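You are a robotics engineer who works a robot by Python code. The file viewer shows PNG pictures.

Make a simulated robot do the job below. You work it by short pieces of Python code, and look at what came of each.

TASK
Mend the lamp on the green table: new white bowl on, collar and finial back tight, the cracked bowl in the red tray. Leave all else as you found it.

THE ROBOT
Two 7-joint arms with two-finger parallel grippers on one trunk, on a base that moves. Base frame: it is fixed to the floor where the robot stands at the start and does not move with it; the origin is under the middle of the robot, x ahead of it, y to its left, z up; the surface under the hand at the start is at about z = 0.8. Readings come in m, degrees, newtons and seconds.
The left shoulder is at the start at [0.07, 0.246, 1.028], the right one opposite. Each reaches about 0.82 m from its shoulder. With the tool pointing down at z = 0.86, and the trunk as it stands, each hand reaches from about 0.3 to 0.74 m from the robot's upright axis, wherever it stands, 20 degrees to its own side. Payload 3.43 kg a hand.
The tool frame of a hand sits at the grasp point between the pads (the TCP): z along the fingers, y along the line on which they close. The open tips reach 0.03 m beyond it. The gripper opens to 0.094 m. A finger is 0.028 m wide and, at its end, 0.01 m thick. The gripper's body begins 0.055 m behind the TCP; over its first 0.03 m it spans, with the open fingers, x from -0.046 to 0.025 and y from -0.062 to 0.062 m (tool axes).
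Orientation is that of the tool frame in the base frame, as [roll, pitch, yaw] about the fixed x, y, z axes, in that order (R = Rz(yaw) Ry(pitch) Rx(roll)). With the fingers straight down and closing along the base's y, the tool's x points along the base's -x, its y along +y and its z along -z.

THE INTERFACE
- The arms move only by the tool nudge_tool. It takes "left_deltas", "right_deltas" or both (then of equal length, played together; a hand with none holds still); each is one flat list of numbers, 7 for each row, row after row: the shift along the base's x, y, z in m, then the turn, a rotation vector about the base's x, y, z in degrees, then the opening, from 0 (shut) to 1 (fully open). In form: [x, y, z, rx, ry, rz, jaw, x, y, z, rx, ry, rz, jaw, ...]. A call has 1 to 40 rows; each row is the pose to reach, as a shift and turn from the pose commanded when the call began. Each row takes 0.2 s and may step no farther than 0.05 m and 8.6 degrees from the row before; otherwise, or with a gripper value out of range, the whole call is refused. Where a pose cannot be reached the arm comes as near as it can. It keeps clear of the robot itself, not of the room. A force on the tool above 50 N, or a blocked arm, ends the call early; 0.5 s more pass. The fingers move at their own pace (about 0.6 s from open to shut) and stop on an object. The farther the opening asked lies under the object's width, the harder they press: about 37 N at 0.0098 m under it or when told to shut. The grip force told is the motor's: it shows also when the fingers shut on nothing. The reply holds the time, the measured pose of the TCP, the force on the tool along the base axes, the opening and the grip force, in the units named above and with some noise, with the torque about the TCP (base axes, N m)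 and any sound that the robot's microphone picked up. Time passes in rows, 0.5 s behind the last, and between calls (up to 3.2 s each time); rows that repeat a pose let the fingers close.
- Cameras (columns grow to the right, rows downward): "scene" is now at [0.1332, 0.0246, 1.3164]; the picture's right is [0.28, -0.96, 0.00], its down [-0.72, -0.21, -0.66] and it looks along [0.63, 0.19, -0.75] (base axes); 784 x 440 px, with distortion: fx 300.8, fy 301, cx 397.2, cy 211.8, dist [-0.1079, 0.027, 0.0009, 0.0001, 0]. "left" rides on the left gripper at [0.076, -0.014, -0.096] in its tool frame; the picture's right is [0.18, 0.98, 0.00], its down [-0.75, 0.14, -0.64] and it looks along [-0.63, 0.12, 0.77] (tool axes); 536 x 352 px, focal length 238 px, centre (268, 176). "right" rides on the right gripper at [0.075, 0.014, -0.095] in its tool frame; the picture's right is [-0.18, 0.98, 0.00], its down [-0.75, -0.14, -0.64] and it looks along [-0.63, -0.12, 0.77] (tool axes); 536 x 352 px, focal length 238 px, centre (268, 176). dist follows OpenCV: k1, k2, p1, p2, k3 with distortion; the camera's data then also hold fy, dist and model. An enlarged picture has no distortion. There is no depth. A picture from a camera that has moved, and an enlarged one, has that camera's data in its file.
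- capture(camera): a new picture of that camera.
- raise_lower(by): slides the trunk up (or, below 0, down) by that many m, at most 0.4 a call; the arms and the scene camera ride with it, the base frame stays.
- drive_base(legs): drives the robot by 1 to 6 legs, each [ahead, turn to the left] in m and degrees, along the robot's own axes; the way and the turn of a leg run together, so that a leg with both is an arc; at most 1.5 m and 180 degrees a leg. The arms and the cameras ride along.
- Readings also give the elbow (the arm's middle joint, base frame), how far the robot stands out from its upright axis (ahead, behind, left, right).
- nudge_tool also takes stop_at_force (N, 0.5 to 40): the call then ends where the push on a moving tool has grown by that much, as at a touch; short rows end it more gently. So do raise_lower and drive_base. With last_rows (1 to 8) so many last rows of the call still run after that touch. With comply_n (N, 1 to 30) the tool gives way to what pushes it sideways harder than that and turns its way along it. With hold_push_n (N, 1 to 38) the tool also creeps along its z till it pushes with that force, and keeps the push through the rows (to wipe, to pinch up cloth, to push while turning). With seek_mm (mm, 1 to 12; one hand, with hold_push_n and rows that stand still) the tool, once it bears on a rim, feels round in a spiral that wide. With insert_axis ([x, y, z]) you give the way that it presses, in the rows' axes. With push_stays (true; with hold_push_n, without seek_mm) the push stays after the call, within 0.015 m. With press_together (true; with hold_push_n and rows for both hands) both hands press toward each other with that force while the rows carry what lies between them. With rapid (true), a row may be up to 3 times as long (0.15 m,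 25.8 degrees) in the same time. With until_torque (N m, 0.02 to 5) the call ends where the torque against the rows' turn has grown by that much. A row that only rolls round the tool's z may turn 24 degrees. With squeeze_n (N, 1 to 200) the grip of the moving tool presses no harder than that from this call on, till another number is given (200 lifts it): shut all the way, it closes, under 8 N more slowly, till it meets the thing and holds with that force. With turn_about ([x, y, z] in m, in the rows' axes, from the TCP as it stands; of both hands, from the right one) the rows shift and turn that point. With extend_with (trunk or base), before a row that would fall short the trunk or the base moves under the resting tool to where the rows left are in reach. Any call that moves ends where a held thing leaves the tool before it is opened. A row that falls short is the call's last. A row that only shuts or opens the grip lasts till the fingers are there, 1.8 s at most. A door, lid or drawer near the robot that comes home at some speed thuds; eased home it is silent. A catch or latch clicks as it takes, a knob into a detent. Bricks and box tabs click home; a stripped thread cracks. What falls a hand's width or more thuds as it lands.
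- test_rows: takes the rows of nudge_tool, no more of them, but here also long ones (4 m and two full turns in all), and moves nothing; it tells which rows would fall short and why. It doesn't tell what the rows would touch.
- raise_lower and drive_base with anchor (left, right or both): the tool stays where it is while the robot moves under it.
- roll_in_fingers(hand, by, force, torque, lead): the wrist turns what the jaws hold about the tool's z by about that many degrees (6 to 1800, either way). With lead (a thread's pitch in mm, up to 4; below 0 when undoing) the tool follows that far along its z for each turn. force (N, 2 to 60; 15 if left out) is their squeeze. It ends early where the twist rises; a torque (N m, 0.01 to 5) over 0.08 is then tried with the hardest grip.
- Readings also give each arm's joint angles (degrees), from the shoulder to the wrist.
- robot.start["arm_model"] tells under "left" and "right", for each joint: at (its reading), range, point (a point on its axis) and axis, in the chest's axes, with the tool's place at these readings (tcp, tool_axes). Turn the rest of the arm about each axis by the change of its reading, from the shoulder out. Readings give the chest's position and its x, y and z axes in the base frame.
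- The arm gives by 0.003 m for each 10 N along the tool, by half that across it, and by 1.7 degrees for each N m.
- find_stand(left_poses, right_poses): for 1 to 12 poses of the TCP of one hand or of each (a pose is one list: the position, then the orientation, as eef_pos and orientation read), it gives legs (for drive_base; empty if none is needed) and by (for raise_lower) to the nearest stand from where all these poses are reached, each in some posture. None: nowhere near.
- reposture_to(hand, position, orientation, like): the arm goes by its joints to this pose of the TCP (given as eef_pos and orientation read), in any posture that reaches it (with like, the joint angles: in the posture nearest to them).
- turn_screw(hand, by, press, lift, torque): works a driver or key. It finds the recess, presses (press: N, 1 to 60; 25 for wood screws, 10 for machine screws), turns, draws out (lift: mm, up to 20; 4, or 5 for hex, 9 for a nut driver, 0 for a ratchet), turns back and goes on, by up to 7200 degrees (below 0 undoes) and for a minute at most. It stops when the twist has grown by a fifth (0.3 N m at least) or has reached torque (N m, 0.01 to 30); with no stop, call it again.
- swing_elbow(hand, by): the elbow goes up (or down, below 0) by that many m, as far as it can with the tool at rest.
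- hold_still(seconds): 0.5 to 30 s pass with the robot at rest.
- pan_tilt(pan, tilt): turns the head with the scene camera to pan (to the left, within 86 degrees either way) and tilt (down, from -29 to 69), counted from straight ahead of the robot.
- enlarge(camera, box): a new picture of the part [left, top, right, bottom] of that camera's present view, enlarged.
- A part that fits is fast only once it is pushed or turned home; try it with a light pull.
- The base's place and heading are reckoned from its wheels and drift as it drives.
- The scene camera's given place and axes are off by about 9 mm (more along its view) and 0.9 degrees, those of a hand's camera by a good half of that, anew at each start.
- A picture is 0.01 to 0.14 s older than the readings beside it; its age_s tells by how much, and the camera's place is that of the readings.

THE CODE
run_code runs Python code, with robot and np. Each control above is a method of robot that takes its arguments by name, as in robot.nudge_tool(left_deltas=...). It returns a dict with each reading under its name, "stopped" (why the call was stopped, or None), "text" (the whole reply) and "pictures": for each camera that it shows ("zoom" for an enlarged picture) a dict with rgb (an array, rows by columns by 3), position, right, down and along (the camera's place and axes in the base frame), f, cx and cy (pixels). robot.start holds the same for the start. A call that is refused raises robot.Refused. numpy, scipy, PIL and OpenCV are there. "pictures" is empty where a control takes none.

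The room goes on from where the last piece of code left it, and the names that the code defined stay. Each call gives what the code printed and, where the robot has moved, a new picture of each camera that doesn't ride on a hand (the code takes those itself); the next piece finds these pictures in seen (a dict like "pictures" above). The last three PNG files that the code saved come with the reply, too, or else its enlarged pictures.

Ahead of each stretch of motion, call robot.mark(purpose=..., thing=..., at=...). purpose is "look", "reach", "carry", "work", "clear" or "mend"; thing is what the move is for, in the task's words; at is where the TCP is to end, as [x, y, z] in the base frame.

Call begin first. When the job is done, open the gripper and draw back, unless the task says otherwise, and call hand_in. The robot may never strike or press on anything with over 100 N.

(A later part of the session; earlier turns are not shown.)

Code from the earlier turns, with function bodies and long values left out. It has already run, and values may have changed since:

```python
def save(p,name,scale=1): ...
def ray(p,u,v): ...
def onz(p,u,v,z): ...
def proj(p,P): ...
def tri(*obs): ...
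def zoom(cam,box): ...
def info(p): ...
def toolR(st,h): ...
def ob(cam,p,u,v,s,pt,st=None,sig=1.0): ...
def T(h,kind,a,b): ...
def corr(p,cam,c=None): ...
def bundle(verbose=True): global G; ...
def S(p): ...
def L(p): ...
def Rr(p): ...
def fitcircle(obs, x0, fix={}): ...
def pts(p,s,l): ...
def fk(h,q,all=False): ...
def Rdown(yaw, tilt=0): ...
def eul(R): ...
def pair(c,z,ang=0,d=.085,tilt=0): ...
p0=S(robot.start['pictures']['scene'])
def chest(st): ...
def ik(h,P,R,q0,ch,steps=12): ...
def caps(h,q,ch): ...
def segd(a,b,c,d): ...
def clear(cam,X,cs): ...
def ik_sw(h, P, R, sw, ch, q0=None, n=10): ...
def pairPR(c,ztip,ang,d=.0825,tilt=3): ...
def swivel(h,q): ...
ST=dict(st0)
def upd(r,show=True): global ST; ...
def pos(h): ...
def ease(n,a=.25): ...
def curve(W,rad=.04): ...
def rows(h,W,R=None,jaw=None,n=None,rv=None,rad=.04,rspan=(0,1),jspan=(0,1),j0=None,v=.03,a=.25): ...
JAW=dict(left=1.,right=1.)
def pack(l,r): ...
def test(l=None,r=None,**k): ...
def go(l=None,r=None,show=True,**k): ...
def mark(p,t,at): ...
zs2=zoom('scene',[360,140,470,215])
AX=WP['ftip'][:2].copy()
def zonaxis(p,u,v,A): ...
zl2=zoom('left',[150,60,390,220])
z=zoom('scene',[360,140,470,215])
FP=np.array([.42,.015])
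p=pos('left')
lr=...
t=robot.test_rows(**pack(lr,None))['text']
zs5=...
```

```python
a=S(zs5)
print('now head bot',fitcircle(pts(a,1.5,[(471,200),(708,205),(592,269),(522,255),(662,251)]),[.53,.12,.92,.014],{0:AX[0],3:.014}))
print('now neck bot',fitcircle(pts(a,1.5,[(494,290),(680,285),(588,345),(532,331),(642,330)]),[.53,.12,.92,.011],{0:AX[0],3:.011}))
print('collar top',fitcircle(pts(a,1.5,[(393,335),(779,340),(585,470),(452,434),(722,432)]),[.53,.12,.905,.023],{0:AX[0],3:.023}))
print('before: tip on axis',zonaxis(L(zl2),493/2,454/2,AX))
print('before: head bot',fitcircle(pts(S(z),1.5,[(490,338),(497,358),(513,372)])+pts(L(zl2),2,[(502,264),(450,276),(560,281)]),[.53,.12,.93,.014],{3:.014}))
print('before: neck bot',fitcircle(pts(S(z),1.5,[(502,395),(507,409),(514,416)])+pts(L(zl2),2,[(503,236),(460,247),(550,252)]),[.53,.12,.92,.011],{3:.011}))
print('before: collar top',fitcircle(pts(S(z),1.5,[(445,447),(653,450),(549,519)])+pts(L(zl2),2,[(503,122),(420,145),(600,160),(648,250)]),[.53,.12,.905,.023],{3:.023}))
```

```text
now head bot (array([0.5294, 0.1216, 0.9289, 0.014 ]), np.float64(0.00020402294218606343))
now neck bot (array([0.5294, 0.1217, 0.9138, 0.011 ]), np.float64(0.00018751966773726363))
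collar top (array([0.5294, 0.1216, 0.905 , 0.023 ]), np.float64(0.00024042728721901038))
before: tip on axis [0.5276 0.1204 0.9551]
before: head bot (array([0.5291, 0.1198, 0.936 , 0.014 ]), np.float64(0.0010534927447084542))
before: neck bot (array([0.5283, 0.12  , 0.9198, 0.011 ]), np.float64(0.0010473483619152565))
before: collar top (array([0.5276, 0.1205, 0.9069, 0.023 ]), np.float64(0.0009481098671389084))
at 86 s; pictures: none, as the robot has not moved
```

```python
mark('mend','finial',(*AX,.952))
JAW['left']=.5
lr=rows('left',[(*AX,.992),(*AX,.952)],R=Rdown(-105),n=10,rad=.012,rspan=(0,.9))
print(np.abs(np.diff(lr[:,5])).max())
lr=np.vstack([lr,lr[-1:],[[*lr[-1,:6],0]]])
r=go(lr)
zl3=zoom('left',[150,60,390,220]); save(zl3,'a.png',2)
```

```text
4.811547478681099
time_s: 89.3
left_eef_pos: [0.5285, 0.1235, 0.9523]
left_orientation: [-180.0, -0.2, -105.1]
left_contact_force: [-0.6, 0.2, 0.9]
left_mean force: [-0.23, -0.17, 0.19]
left_wrist_torque: [-0.03, 0.01, -0.03]
left_gripper_width: 0.0268
left_finger_force: 18.3
left_joint angles: [152.2, -5.9, 14.3, 88.8, 19.1, -73.9, 111.6]
left_elbow: [0.2306, 0.2112, 1.2689]
right_eef_pos: [0.4197, -0.1694, 0.9208]
right_orientation: [180.0, 0.3, -79.8]
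right_contact_force: [-0.1, 0.1, -0.7]
right_mean force: [0.1, 0.03, -0.01]
right_wrist_torque: [0.04, 0.0, 0.02]
right_gripper_width: 0.094
right_finger_force: 0.1
right_joint angles: [140.6, 44.7, 49.4, 119.7, 94.1, 87.9, 112.2]
right_elbow: [0.2275, -0.4327, 1.1874]
left joints allow a turn about the tool's z of: [360.0, -60.0]
trunk travel left (down, up): [-0.608, 0.232]
robot x, y, heading: [-0.0014, 0.0022, 0.2]
stands out: [0.588, 0.272, 0.309, 0.51]
chest position: [0.0007, -0.0004, 1.0287]
chest axes: [[1.0, 0.0, 0.0], [0.0, 1.0, 0.0], [0.0, 0.0, 1.0]]
head pan, tilt: [16.5, 48.8]
at 89 s; pictures: scene, a.png
```

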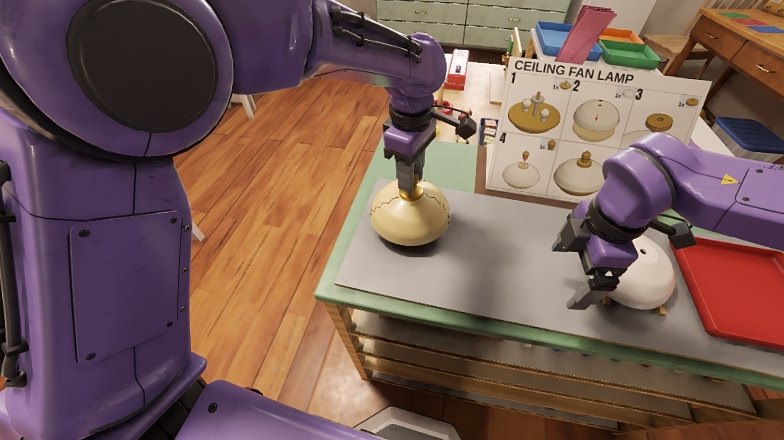

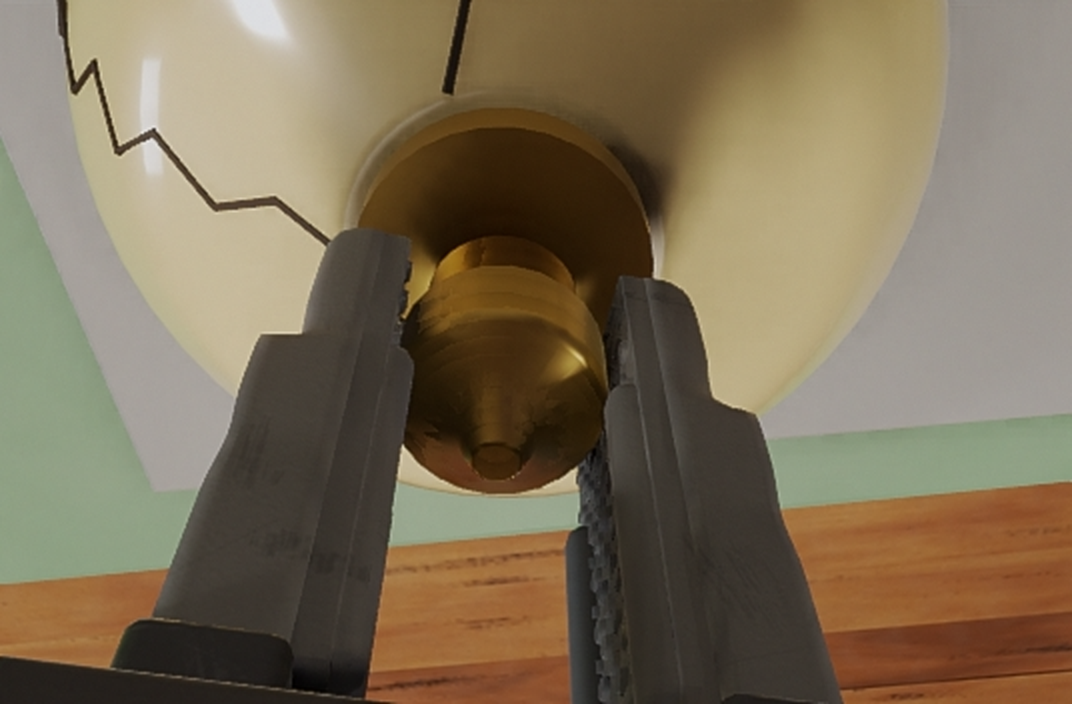

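```python
mark('mend','finial',(*AX,.98))
lr=np.array([[0,0,z,0,0,a,0] for z,a in [(.0003,6),(.0008,14),(.002,20),(.004,24),(.007,25),(.011,25),(.016,25),(.021,25),(.026,25)]])
r=go(lr,stop_at_force=6)
zl3=zoom('left',[150,60,390,220]); save(zl3,'a.png',2)
zs5=zoom('scene',[375,160,447,200]); save(zs5,'b.png',1.5)
```

```text
time_s: 91.0
left_eef_pos: [0.5301, 0.1219, 0.9534]
left_orientation: [179.8, -0.2, -84.5]
left_contact_force: [1.2, -0.5, 0.0]
left_wrist_torque: [-0.03, -0.03, 0.02]
left_gripper_width: 0.0267
left_finger_force: 17.8
left_joint angles: [153.1, -10.2, 10.5, 88.5, 25.7, -74.5, 128.2]
left_elbow: [0.226, 0.1909, 1.2677]
right_eef_pos: [0.419, -0.1698, 0.9202]
right_orientation: [180.0, 0.3, -79.8]
right_contact_force: [-0.3, -0.5, -0.2]
right_wrist_torque: [-0.03, -0.01, -0.01]
right_gripper_width: 0.094
right_finger_force: 0.0
right_joint angles: [140.6, 44.7, 49.4, 119.7, 94.1, 87.9, 112.2]
right_elbow: [0.2275, -0.4327, 1.1874]
left joints allow a turn about the tool's z of: [360.0, -30.0]
trunk travel left (down, up): [-0.608, 0.232]
robot x, y, heading: [-0.0014, 0.0022, 0.2]
stands out: [0.588, 0.272, 0.309, 0.51]
chest position: [0.0012, -0.0005, 1.0289]
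chest axes: [[1.0, -0.0002, -0.0005], [0.0002, 1.0, 0.0002], [0.0005, -0.0002, 1.0]]
head pan, tilt: [16.5, 48.8]
stopped in row 6 (left hand): the force on the tool changed by as much as was asked; the commanded pose now lies on the row's line, as far along as the tool got
at 91 s; pictures: scene, a.png, b.png
```

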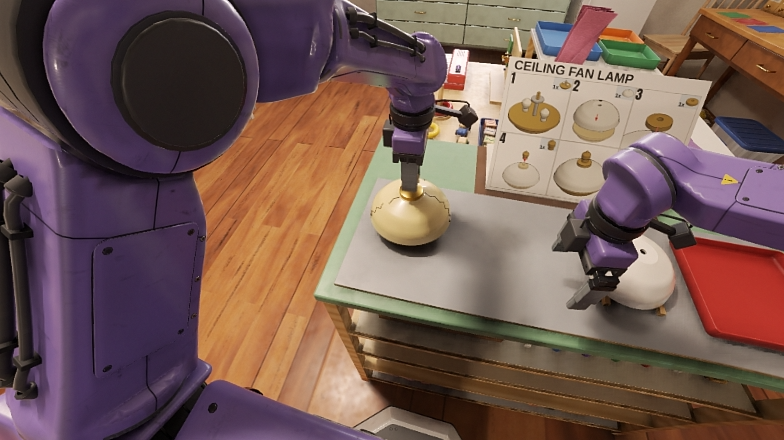

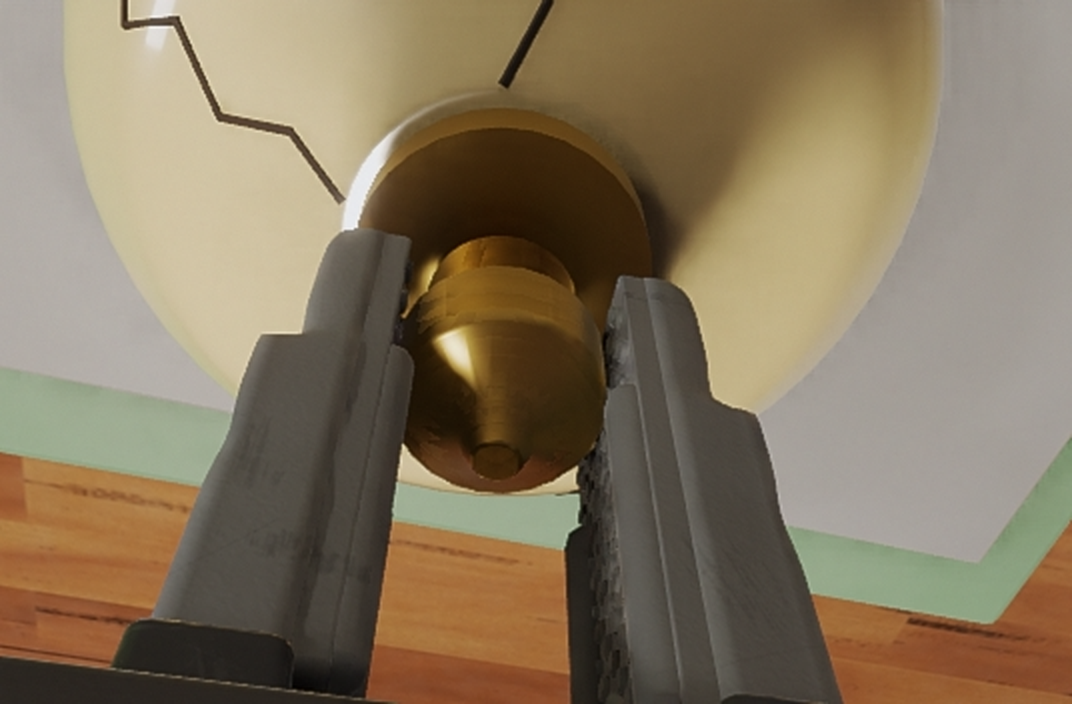

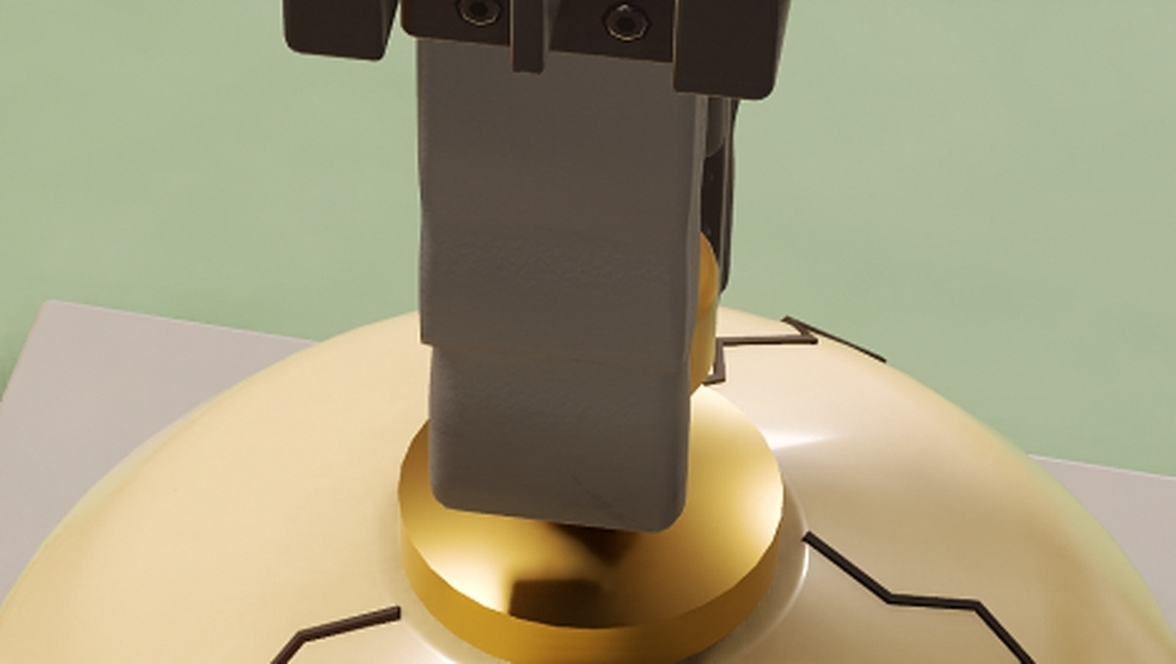

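```python
mark('mend','finial',(*AX,.96))
r=upd(robot.roll_in_fingers(hand='left',by=-720,force=20,lead=-1.5))
zl3=zoom('left',[150,60,390,220]); save(zl3,'a.png',2)
zs5=zoom('scene',[375,165,447,205]); save(zs5,'b.png',1.5)
zs6=zoom('scene',[350,160,470,260]); save(zs6,'c.png',1)
```

```text
time_s: 114.0
left_eef_pos: [0.5294, 0.1187, 0.9593]
left_orientation: [179.7, -0.2, -74.7]
left_contact_force: [0.4, -0.4, -0.7]
left_wrist_torque: [0.01, 0.01, 0.0]
left_gripper_width: 0.0262
left_finger_force: 37.2
left_joint angles: [151.0, -1.9, 18.5, 87.7, 13.5, -75.8, 147.2]
left_elbow: [0.2355, 0.2248, 1.2676]
right_eef_pos: [0.4187, -0.1697, 0.9202]
right_orientation: [180.0, 0.3, -79.8]
right_contact_force: [0.4, -0.8, 0.3]
right_wrist_torque: [-0.03, -0.01, 0.01]
right_gripper_width: 0.094
right_finger_force: 0.1
right_joint angles: [140.5, 44.7, 49.3, 119.8, 94.1, 87.9, 112.3]
right_elbow: [0.2275, -0.4327, 1.1874]
trunk travel left (down, up): [-0.609, 0.231]
robot x, y, heading: [-0.0014, 0.0022, 0.2]
stands out: [0.59, 0.272, 0.309, 0.51]
chest position: [0.0009, -0.0004, 1.0292]
chest axes: [[1.0, 0.0, -0.0002], [0.0, 1.0, 0.0001], [0.0002, -0.0001, 1.0]]
head pan, tilt: [16.5, 48.8]
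fingers rolled: -370.0
strokes: 4
stopped: it has come off its thread and is still held
at 114 s; pictures: scene, a.png, b.png, c.png
```

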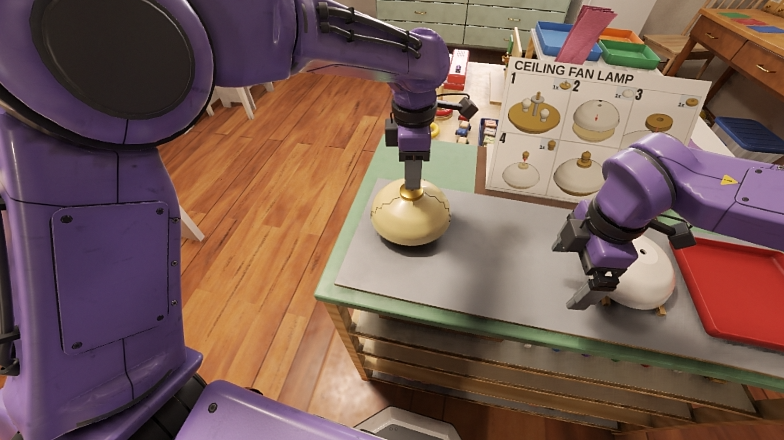

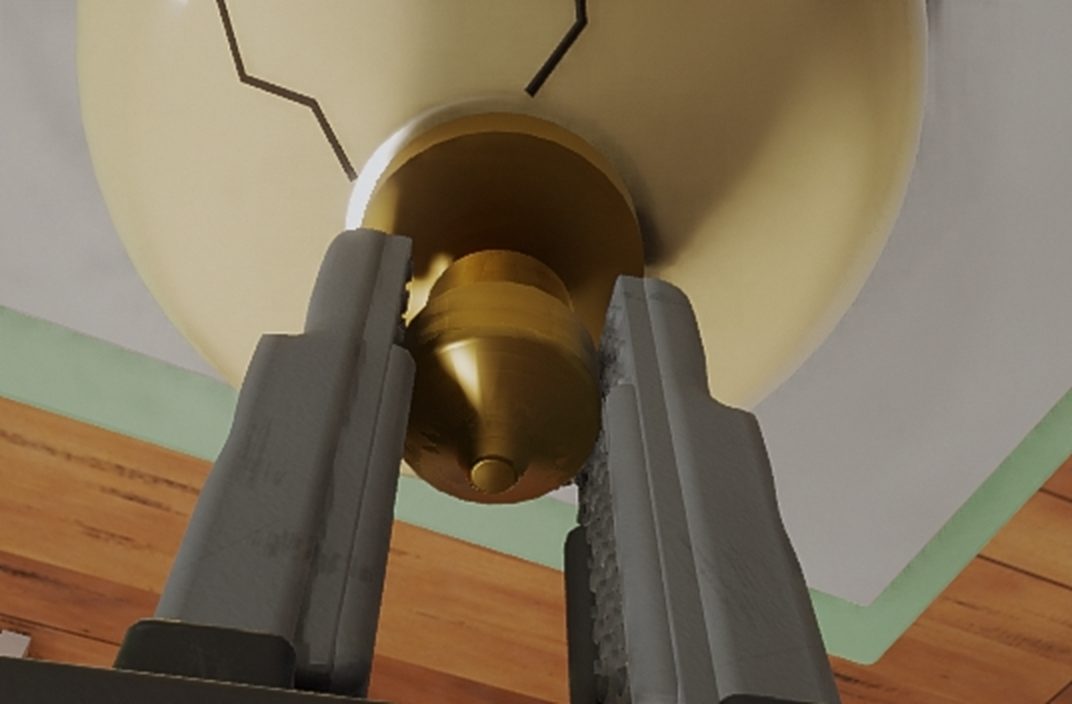

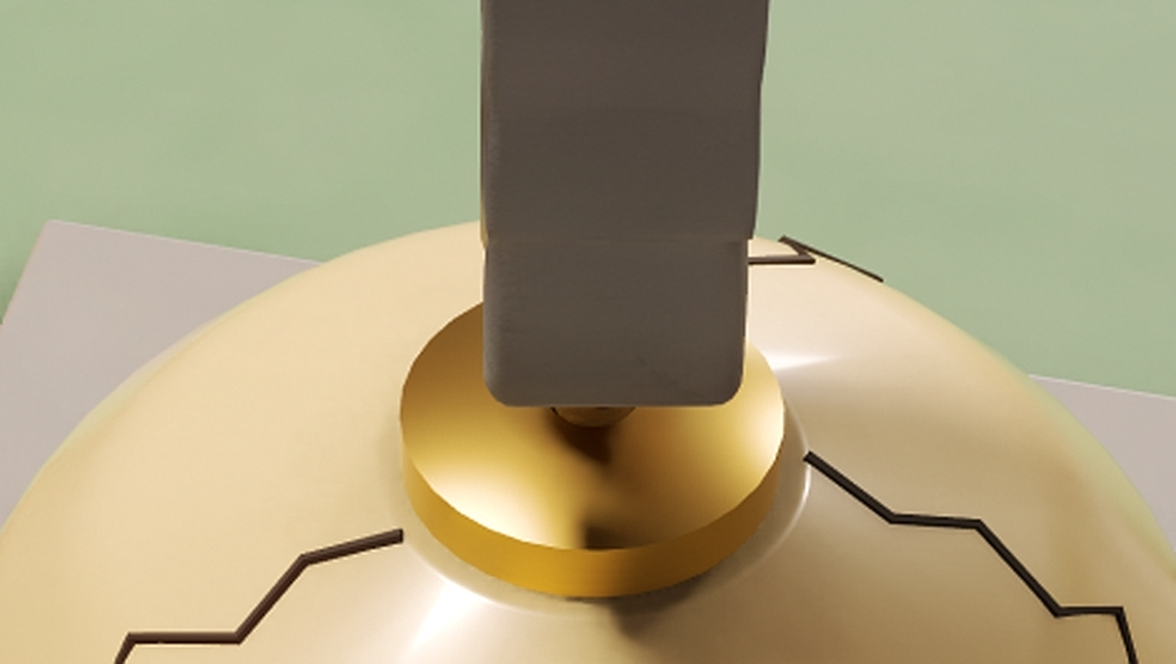

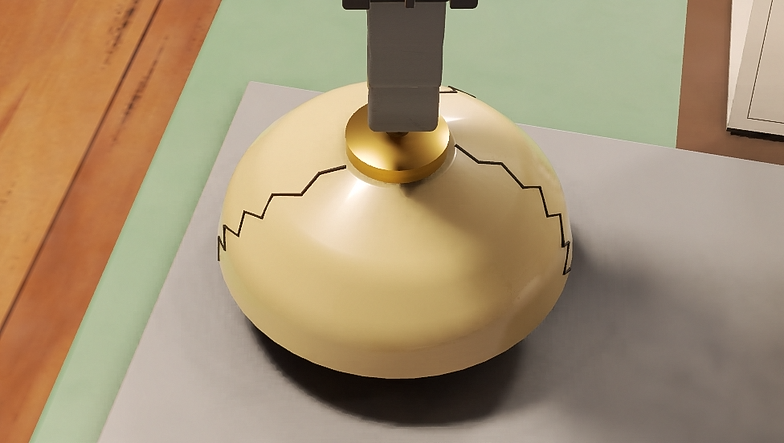

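```python
mark('carry','finial',(*FP,.848))
lr=np.array([[0,0,z,0,0,0,0] for z in (.001,.003,.006,.010,.015,.020)])
r=go(lr,stop_at_force=4,squeeze_n=200)
zl3=zoom('left',[150,60,390,220]); save(zl3,'a.png',2)
zs5=zoom('scene',[375,165,447,205]); save(zs5,'b.png',1.5)
```

```text
time_s: 115.8
left_eef_pos: [0.5288, 0.1197, 0.9797]
left_orientation: [179.7, -0.2, -74.7]
left_contact_force: [-0.2, 0.1, -1.0]
left_wrist_torque: [-0.03, 0.01, 0.02]
left_gripper_width: 0.0262
left_finger_force: 36.6
left_joint angles: [152.4, -1.7, 18.7, 86.0, 15.2, -79.7, 148.2]
left_elbow: [0.2313, 0.2289, 1.2709]
right_eef_pos: [0.4187, -0.1697, 0.9202]
right_orientation: [180.0, 0.3, -79.8]
right_contact_force: [0.4, 0.8, -0.6]
right_wrist_torque: [0.01, -0.01, -0.01]
right_gripper_width: 0.094
right_finger_force: 0.1
right_joint angles: [140.5, 44.7, 49.3, 119.8, 94.1, 87.9, 112.3]
right_elbow: [0.2275, -0.4327, 1.1874]
left joints allow a turn about the tool's z of: [360.0, -30.0]
trunk travel left (down, up): [-0.609, 0.231]
robot x, y, heading: [-0.0014, 0.0022, 0.2]
stands out: [0.591, 0.272, 0.309, 0.51]
chest position: [0.0009, -0.0004, 1.0292]
chest axes: [[1.0, 0.0, -0.0002], [0.0, 1.0, 0.0001], [0.0002, -0.0001, 1.0]]
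head pan, tilt: [16.5, 48.8]
at 116 s; pictures: scene, a.png, b.png
```

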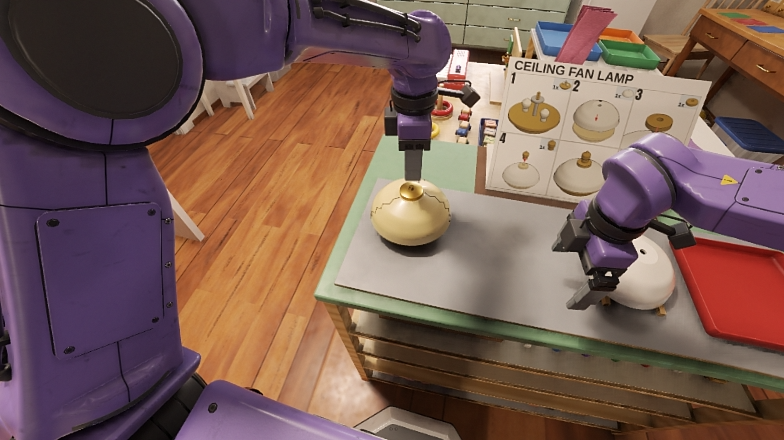

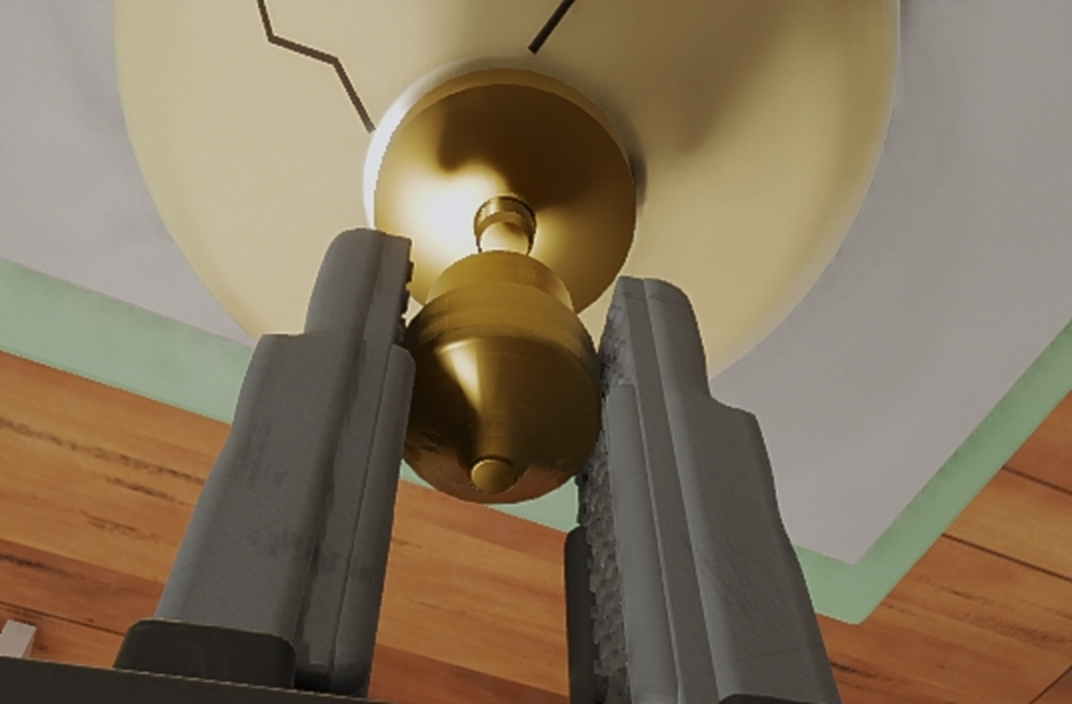

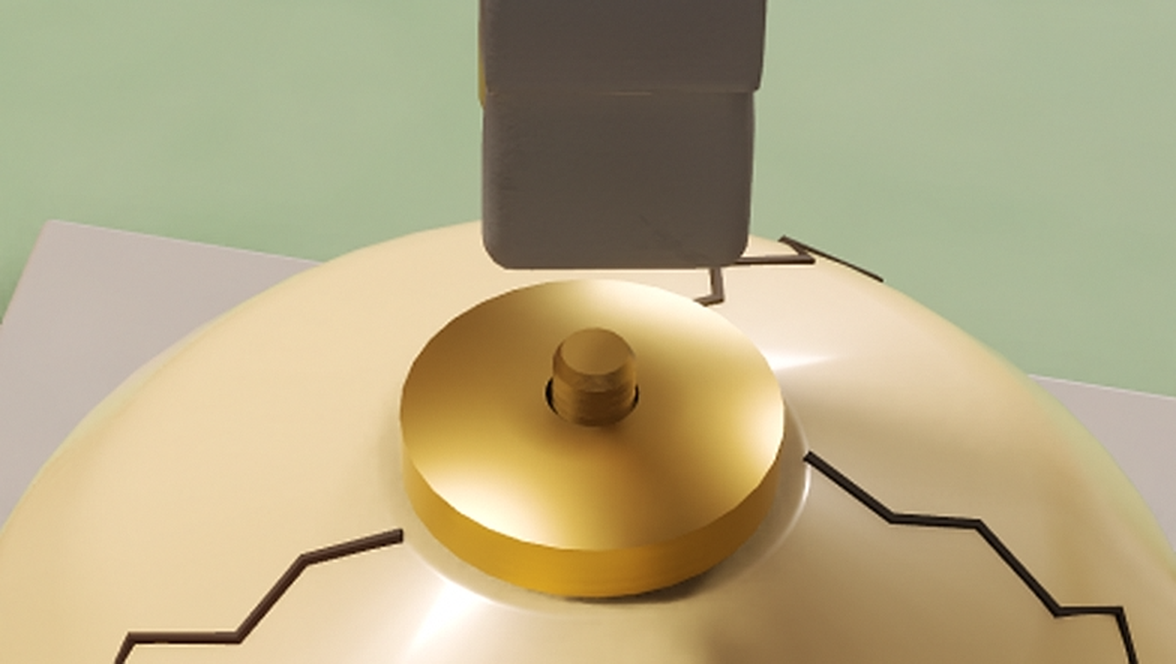

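```python
a=S(zs5)
c,_=fitcircle(pts(a,1.5,[(400,412),(785,415),(592,549),(459,513),(729,511),(592,279)]),[.53,.12,.905,.023],{2:.905}); print('collar',c,_)
AX=c[:2].copy()
print('stem top',zonaxis(a,595/1.5,351/1.5,AX), 'collar hole',fitcircle(pts(a,1.5,[(545,396),(639,396),(592,428)]),[.53,.12,.908,.005],{2:.908}))
def intool(p,h,st=None):
    st=st or ST; R=toolR(st,h); P=np.array(st[h+'_eef_pos']); q=dict(p)
    q['position']=R.T@(p['position']-P)
    for k in ('right','down','along'): q[k]=R.T@p[k]
    return q
b=intool(L(zl3),'left')
print('neck bot in tool',fitcircle(pts(b,2,[(498,251),(460,260),(535,262),(429,298),(570,300)]),[0,0,.04,.011],{3:.011}))
print('head bot in tool',fitcircle(pts(b,2,[(498,282),(450,292),(550,295),(412,325),(592,340)]),[0,0,.025,.014],{3:.014}))
print('head top in tool',fitcircle(pts(b,2,[(492,504),(440,492),(550,489),(405,465),(598,420),(495,338)]),[0,0,.012,.014],{3:.0138}))
p=pos('left')
lr=rows('left',[(*FP,.975),(*FP,.856)],R=Rdown(180),n=22,rad=.06,rspan=(0,.9))
print(np.abs(np.diff(lr[:,5])).max(),lr[-1])
r=go(lr,show=False)
if not r['stopped']:
    r=go(np.array([[0,0,-.002*k,0,0,0,0] for k in range(1,10)]),stop_at_force=3)
else: print(r['text'])
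zl3=zoom('left',[150,60,390,220]); save(zl3,'a.png',2)
u,v=proj(p0,[*FP,.83])[0]; zs6=zoom('scene',[int(u-50),int(v-35),int(u+50),int(v+30)]); save(zs6,'c.png',1.5)
```

```text
collar [0.5305 0.121  0.905  0.0229] 0.00021380030631777333
stem top [0.5306 0.1208 0.915 ] collar hole (array([0.5303, 0.121 , 0.908 , 0.0056]), np.float64(7.741900870383844e-12))
neck bot in tool (array([-0.0023, -0.0004,  0.0416,  0.011 ]), np.float64(0.00020443958792525953))
head bot in tool (array([-0.0036,  0.0001,  0.0291,  0.014 ]), np.float64(2.6804304890857417e-05))
head top in tool (array([-0.0052, -0.0003,  0.0179,  0.0138]), np.float64(0.0004009295595882433))
6.8338144641067515 [  -0.1088   -0.1047   -0.1237   -0.0266   -0.4159 -105.2991    0.    ]
time_s: 122.3
left_eef_pos: [0.4213, 0.0148, 0.8486]
left_orientation: [179.9, -0.4, 180.0]
left_contact_force: [-1.4, 0.5, 0.7]
left_wrist_torque: [-0.01, -0.02, -0.02]
left_gripper_width: 0.0262
left_finger_force: 37.0
left_joint angles: [138.4, 4.6, 44.2, 106.9, -24.5, -59.5, 78.3]
left_elbow: [0.2775, 0.2492, 1.2305]
right_eef_pos: [0.4185, -0.1697, 0.9202]
right_orientation: [180.0, 0.3, -79.8]
right_contact_force: [-0.3, -0.1, 0.5]
right_wrist_torque: [0.0, -0.01, 0.0]
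right_gripper_width: 0.094
right_finger_force: 0.0
right_joint angles: [140.5, 44.7, 49.3, 119.8, 94.1, 87.8, 112.3]
right_elbow: [0.2279, -0.4358, 1.1873]
left joints allow a turn about the tool's z of: [320.0, -110.0]
trunk travel left (down, up): [-0.609, 0.231]
robot x, y, heading: [-0.0014, 0.0022, 0.2]
stands out: [0.483, 0.272, 0.319, 0.51]
chest position: [0.0011, -0.0001, 1.028]
chest axes: [[1.0, 0.0, 0.0], [0.0, 1.0, 0.0], [0.0, 0.0, 1.0]]
head pan, tilt: [16.5, 48.8]
stopped in row 7 (left hand): the force on the tool changed by as much as was asked; the commanded pose now lies on the row's line, as far along as the tool got
at 122 s; pictures: scene, a.png, c.png
```

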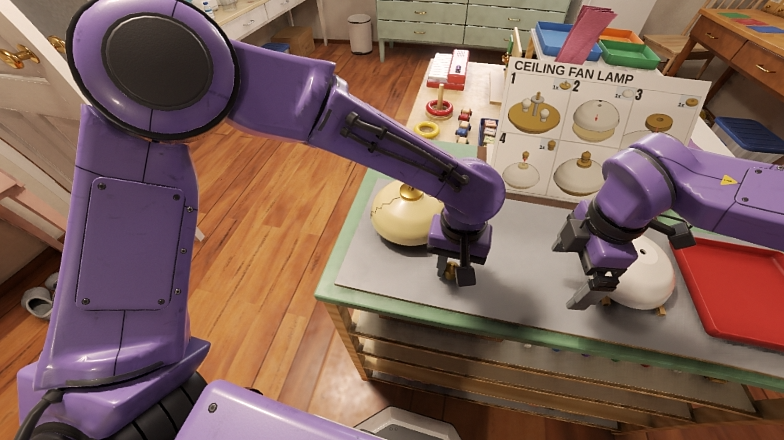

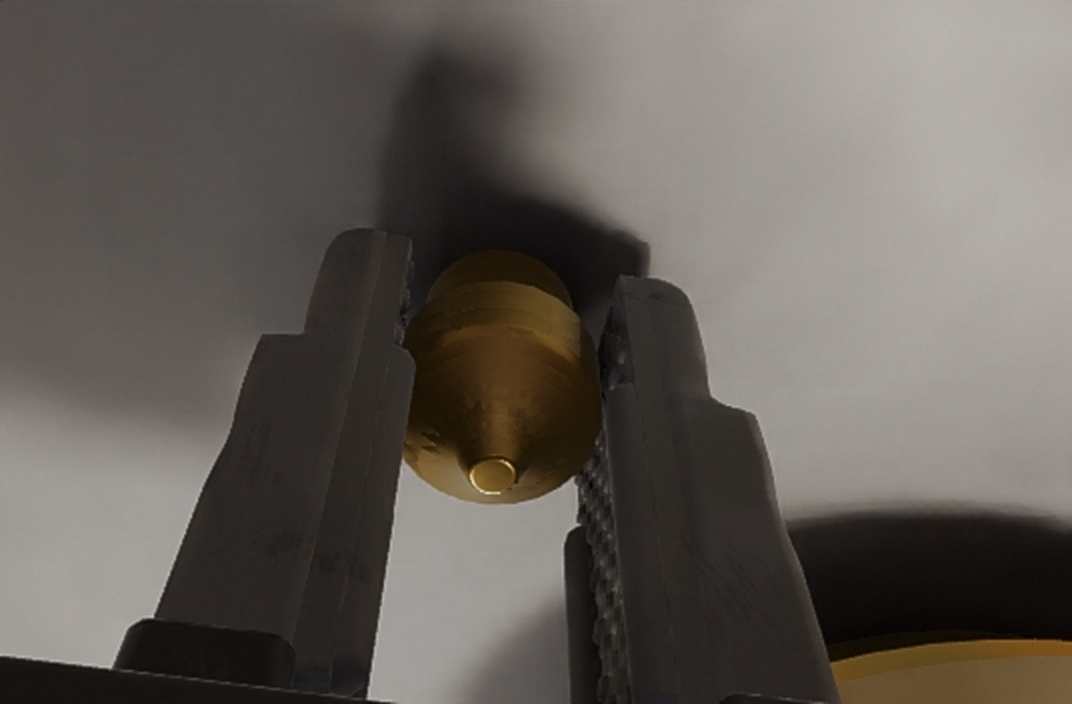

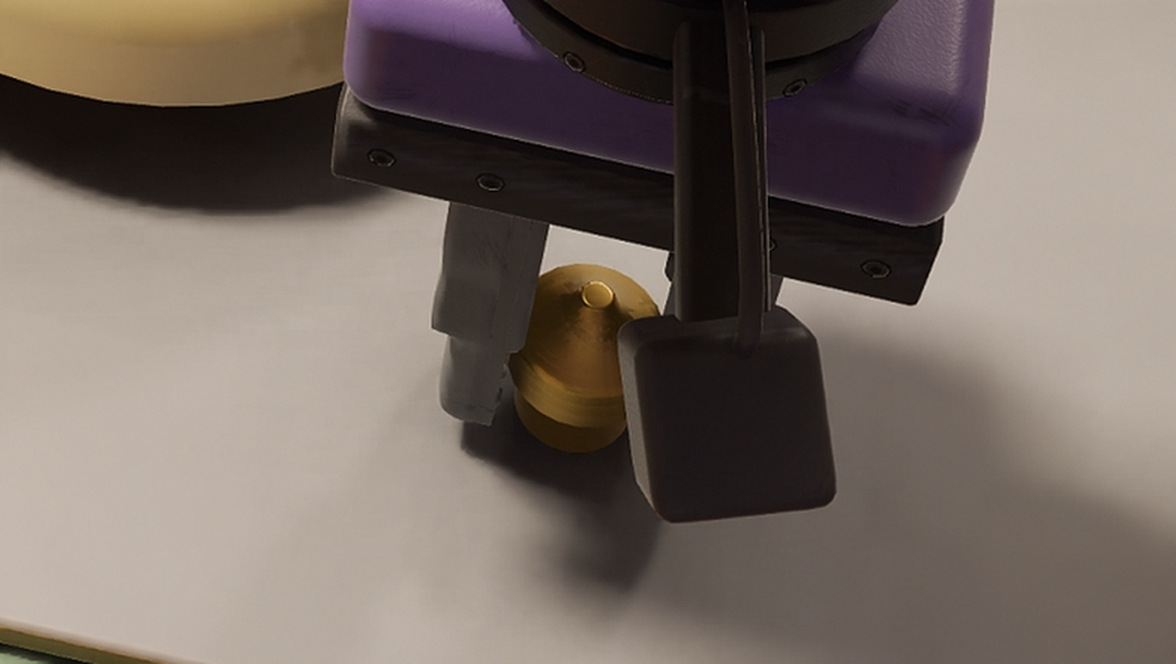

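```python
print('finial tip',tri((S(zs6),598/1.5,295/1.5),(L(zl3),492/2,475/2)))
p=pos('left')
mark('reach','collar',(*AX,.93))
JAW['left']=.5
lr=rows('left',[(p[0],p[1],.975),(*AX,.975),(*AX,.930)],R=Rdown(180),jaw=.68,n=18,rad=[.06,.03],jspan=(.1,.6))
lr=np.vstack([[[0,0,0,0,0,0,.33],[0,0,0,0,0,0,.5]],lr])
r=go(lr)
zl4=zoom('left',[150,60,390,220]); save(zl4,'a.png',2)
zs5=zoom('scene',[370,160,452,210]); save(zs5,'b.png',1.5)
u,v=proj(p0,[*FP,.83])[0]; zs6=zoom('scene',[int(u-40),int(v-25),int(u+40),int(v+25)]); save(zs6,'c.png',1.5)
```

```text
finial tip (array([0.4242, 0.0152, 0.8442]), [np.float64(0.0002663637187689732), np.float64(0.00026636371876890874)])
time_s: 126.7
left_eef_pos: [0.5312, 0.1216, 0.9294]
left_orientation: [-179.9, 0.3, 179.9]
left_contact_force: [-0.6, -0.3, -0.4]
left_wrist_torque: [-0.04, -0.03, -0.01]
left_gripper_width: 0.0638
left_finger_force: 0.1
left_joint angles: [137.0, 18.6, 41.0, 90.0, -18.9, -81.0, 64.8]
left_elbow: [0.2769, 0.3185, 1.2182]
right_eef_pos: [0.4186, -0.1697, 0.9202]
right_orientation: [180.0, 0.3, -79.8]
right_contact_force: [-0.3, 0.1, -0.5]
right_wrist_torque: [-0.01, 0.04, 0.03]
right_gripper_width: 0.094
right_finger_force: 0.0
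right_joint angles: [140.4, 44.7, 49.3, 119.8, 94.0, 87.7, 112.4]
right_elbow: [0.2279, -0.4358, 1.1873]
left joints allow a turn about the tool's z of: [300.0, -140.0]
trunk travel left (down, up): [-0.609, 0.231]
robot x, y, heading: [-0.0014, 0.0022, 0.2]
stands out: [0.588, 0.272, 0.397, 0.51]
chest position: [0.0001, -0.0001, 1.0296]
chest axes: [[1.0, 0.0, -0.0002], [0.0, 1.0, 0.0], [0.0002, 0.0, 1.0]]
head pan, tilt: [16.5, 48.8]
at 127 s; pictures: scene, a.png, b.png, c.png
```

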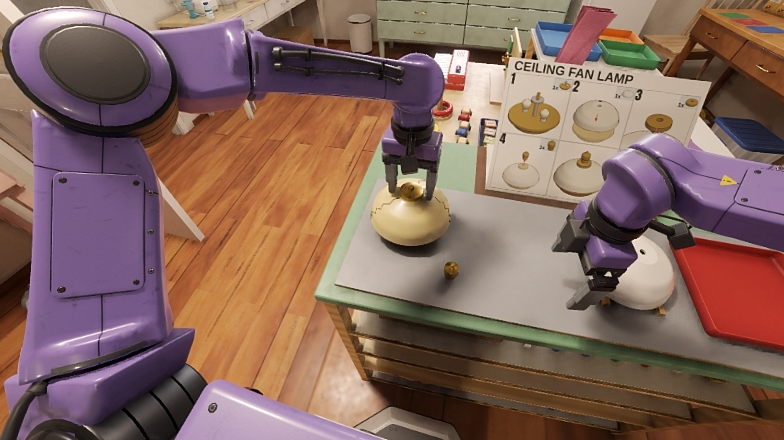

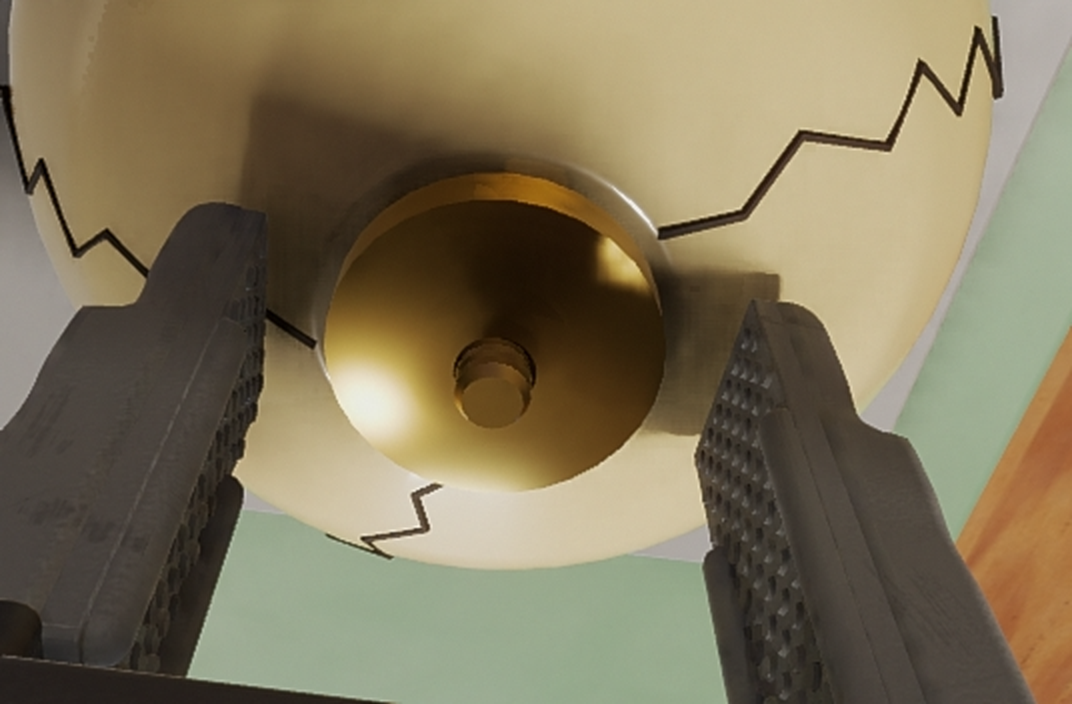

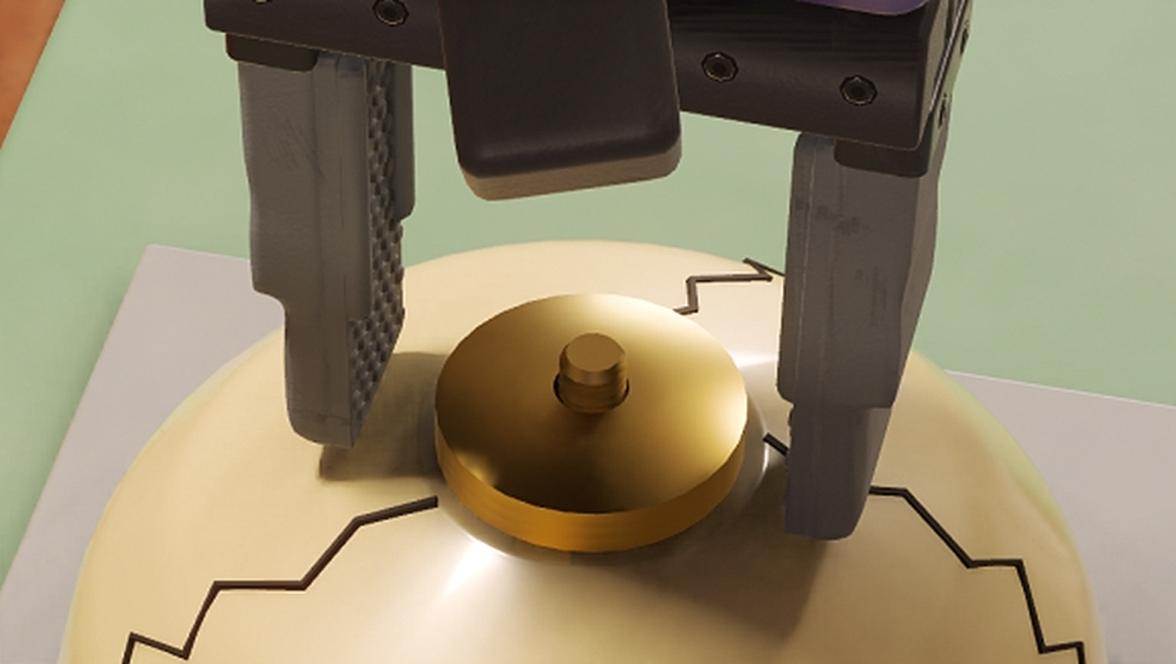

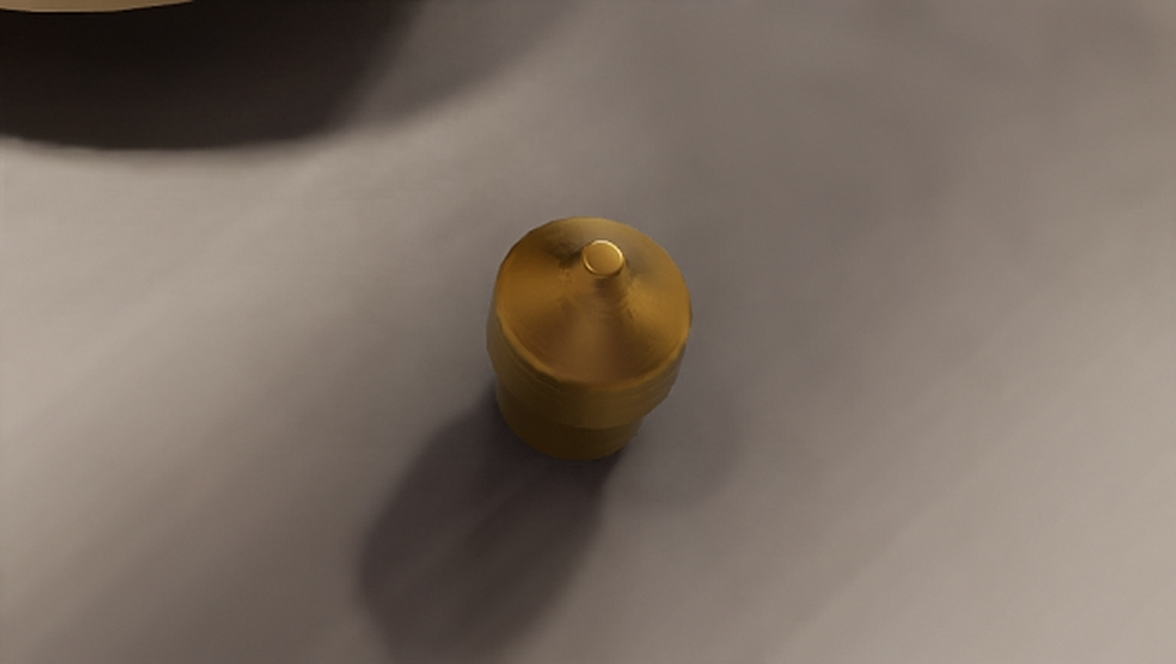

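```python
b=intool(L(zl4),'left'); a=intool(S(zs5),'left')
cpts=pts(b,2,[(325,345),(665,345),(495,199),(500,492),(380,235),(615,243),(360,435),(630,440)])
print('collar top in tool',fitcircle(cpts,[0,0,.025,.023],{3:.0229}), fitcircle(cpts+pts(a,1.5,[(435,400),(748,405),(591,513),(591,293)]),[0,0,.025,.023]))
print('stem top',tri((S(zs5),593/1.5,352/1.5),(L(zl4),492/2,402/2)))
mark('carry','collar',(.395,.105,.84))
r=go(np.array([[0,0,-.0006,0,0,0,.56],[0,0,-.0006,0,0,0,0]]),show=False)
print(r['left_gripper_width'],r['left_contact_force'],r['left_eef_pos'])
if .04<r['left_gripper_width']<.048:
    r=go(np.array([[0,0,z,0,0,0,0] for z in (.001,.004,.009,.014,.019,.024)]),stop_at_force=5)
zl4b=zoom('left',[150,60,390,220]); save(zl4b,'a.png',2)
zs5b=zoom('scene',[370,160,452,210]); save(zs5b,'b.png',1.5)
```

```text
collar top in tool (array([-0.0004, -0.0004,  0.0244,  0.0229]), np.float64(0.0002001232709256881)) (array([-0.0019, -0.0001,  0.027 ,  0.0233]), np.float64(0.0005246822287169987))
stem top (array([0.5336, 0.1214, 0.9119]), [np.float64(0.000161560795825772), np.float64(0.0001615607958257627)])
0.0434 [0.1, -0.4, 1.5] [0.5307, 0.1213, 0.9291]
time_s: 129.7
left_eef_pos: [0.5309, 0.1204, 0.9516]
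left_orientation: [-179.9, 0.3, 179.9]
left_contact_force: [0.6, -0.1, -0.4]
left_wrist_torque: [0.03, -0.01, -0.02]
left_gripper_width: 0.0434
left_finger_force: 37.2
left_joint angles: [139.0, 18.3, 41.3, 88.5, -15.9, -84.3, 65.0]
left_elbow: [0.2729, 0.3214, 1.2272]
right_eef_pos: [0.4186, -0.1697, 0.9202]
right_orientation: [180.0, 0.3, -79.8]
right_contact_force: [0.0, -0.4, 0.3]
right_wrist_torque: [0.03, 0.0, 0.01]
right_gripper_width: 0.094
right_finger_force: 0.1
right_joint angles: [140.4, 44.7, 49.3, 119.8, 94.0, 87.7, 112.4]
right_elbow: [0.2279, -0.4358, 1.1873]
left joints allow a turn about the tool's z of: [300.0, -140.0]
trunk travel left (down, up): [-0.609, 0.231]
robot x, y, heading: [-0.0014, 0.0022, 0.2]
stands out: [0.587, 0.272, 0.395, 0.51]
chest position: [-0.0, -0.0001, 1.0296]
chest axes: [[1.0, 0.0, -0.0001], [0.0, 1.0, 0.0001], [0.0001, -0.0001, 1.0]]
head pan, tilt: [16.5, 48.8]
at 130 s; pictures: scene, a.png, b.png
```

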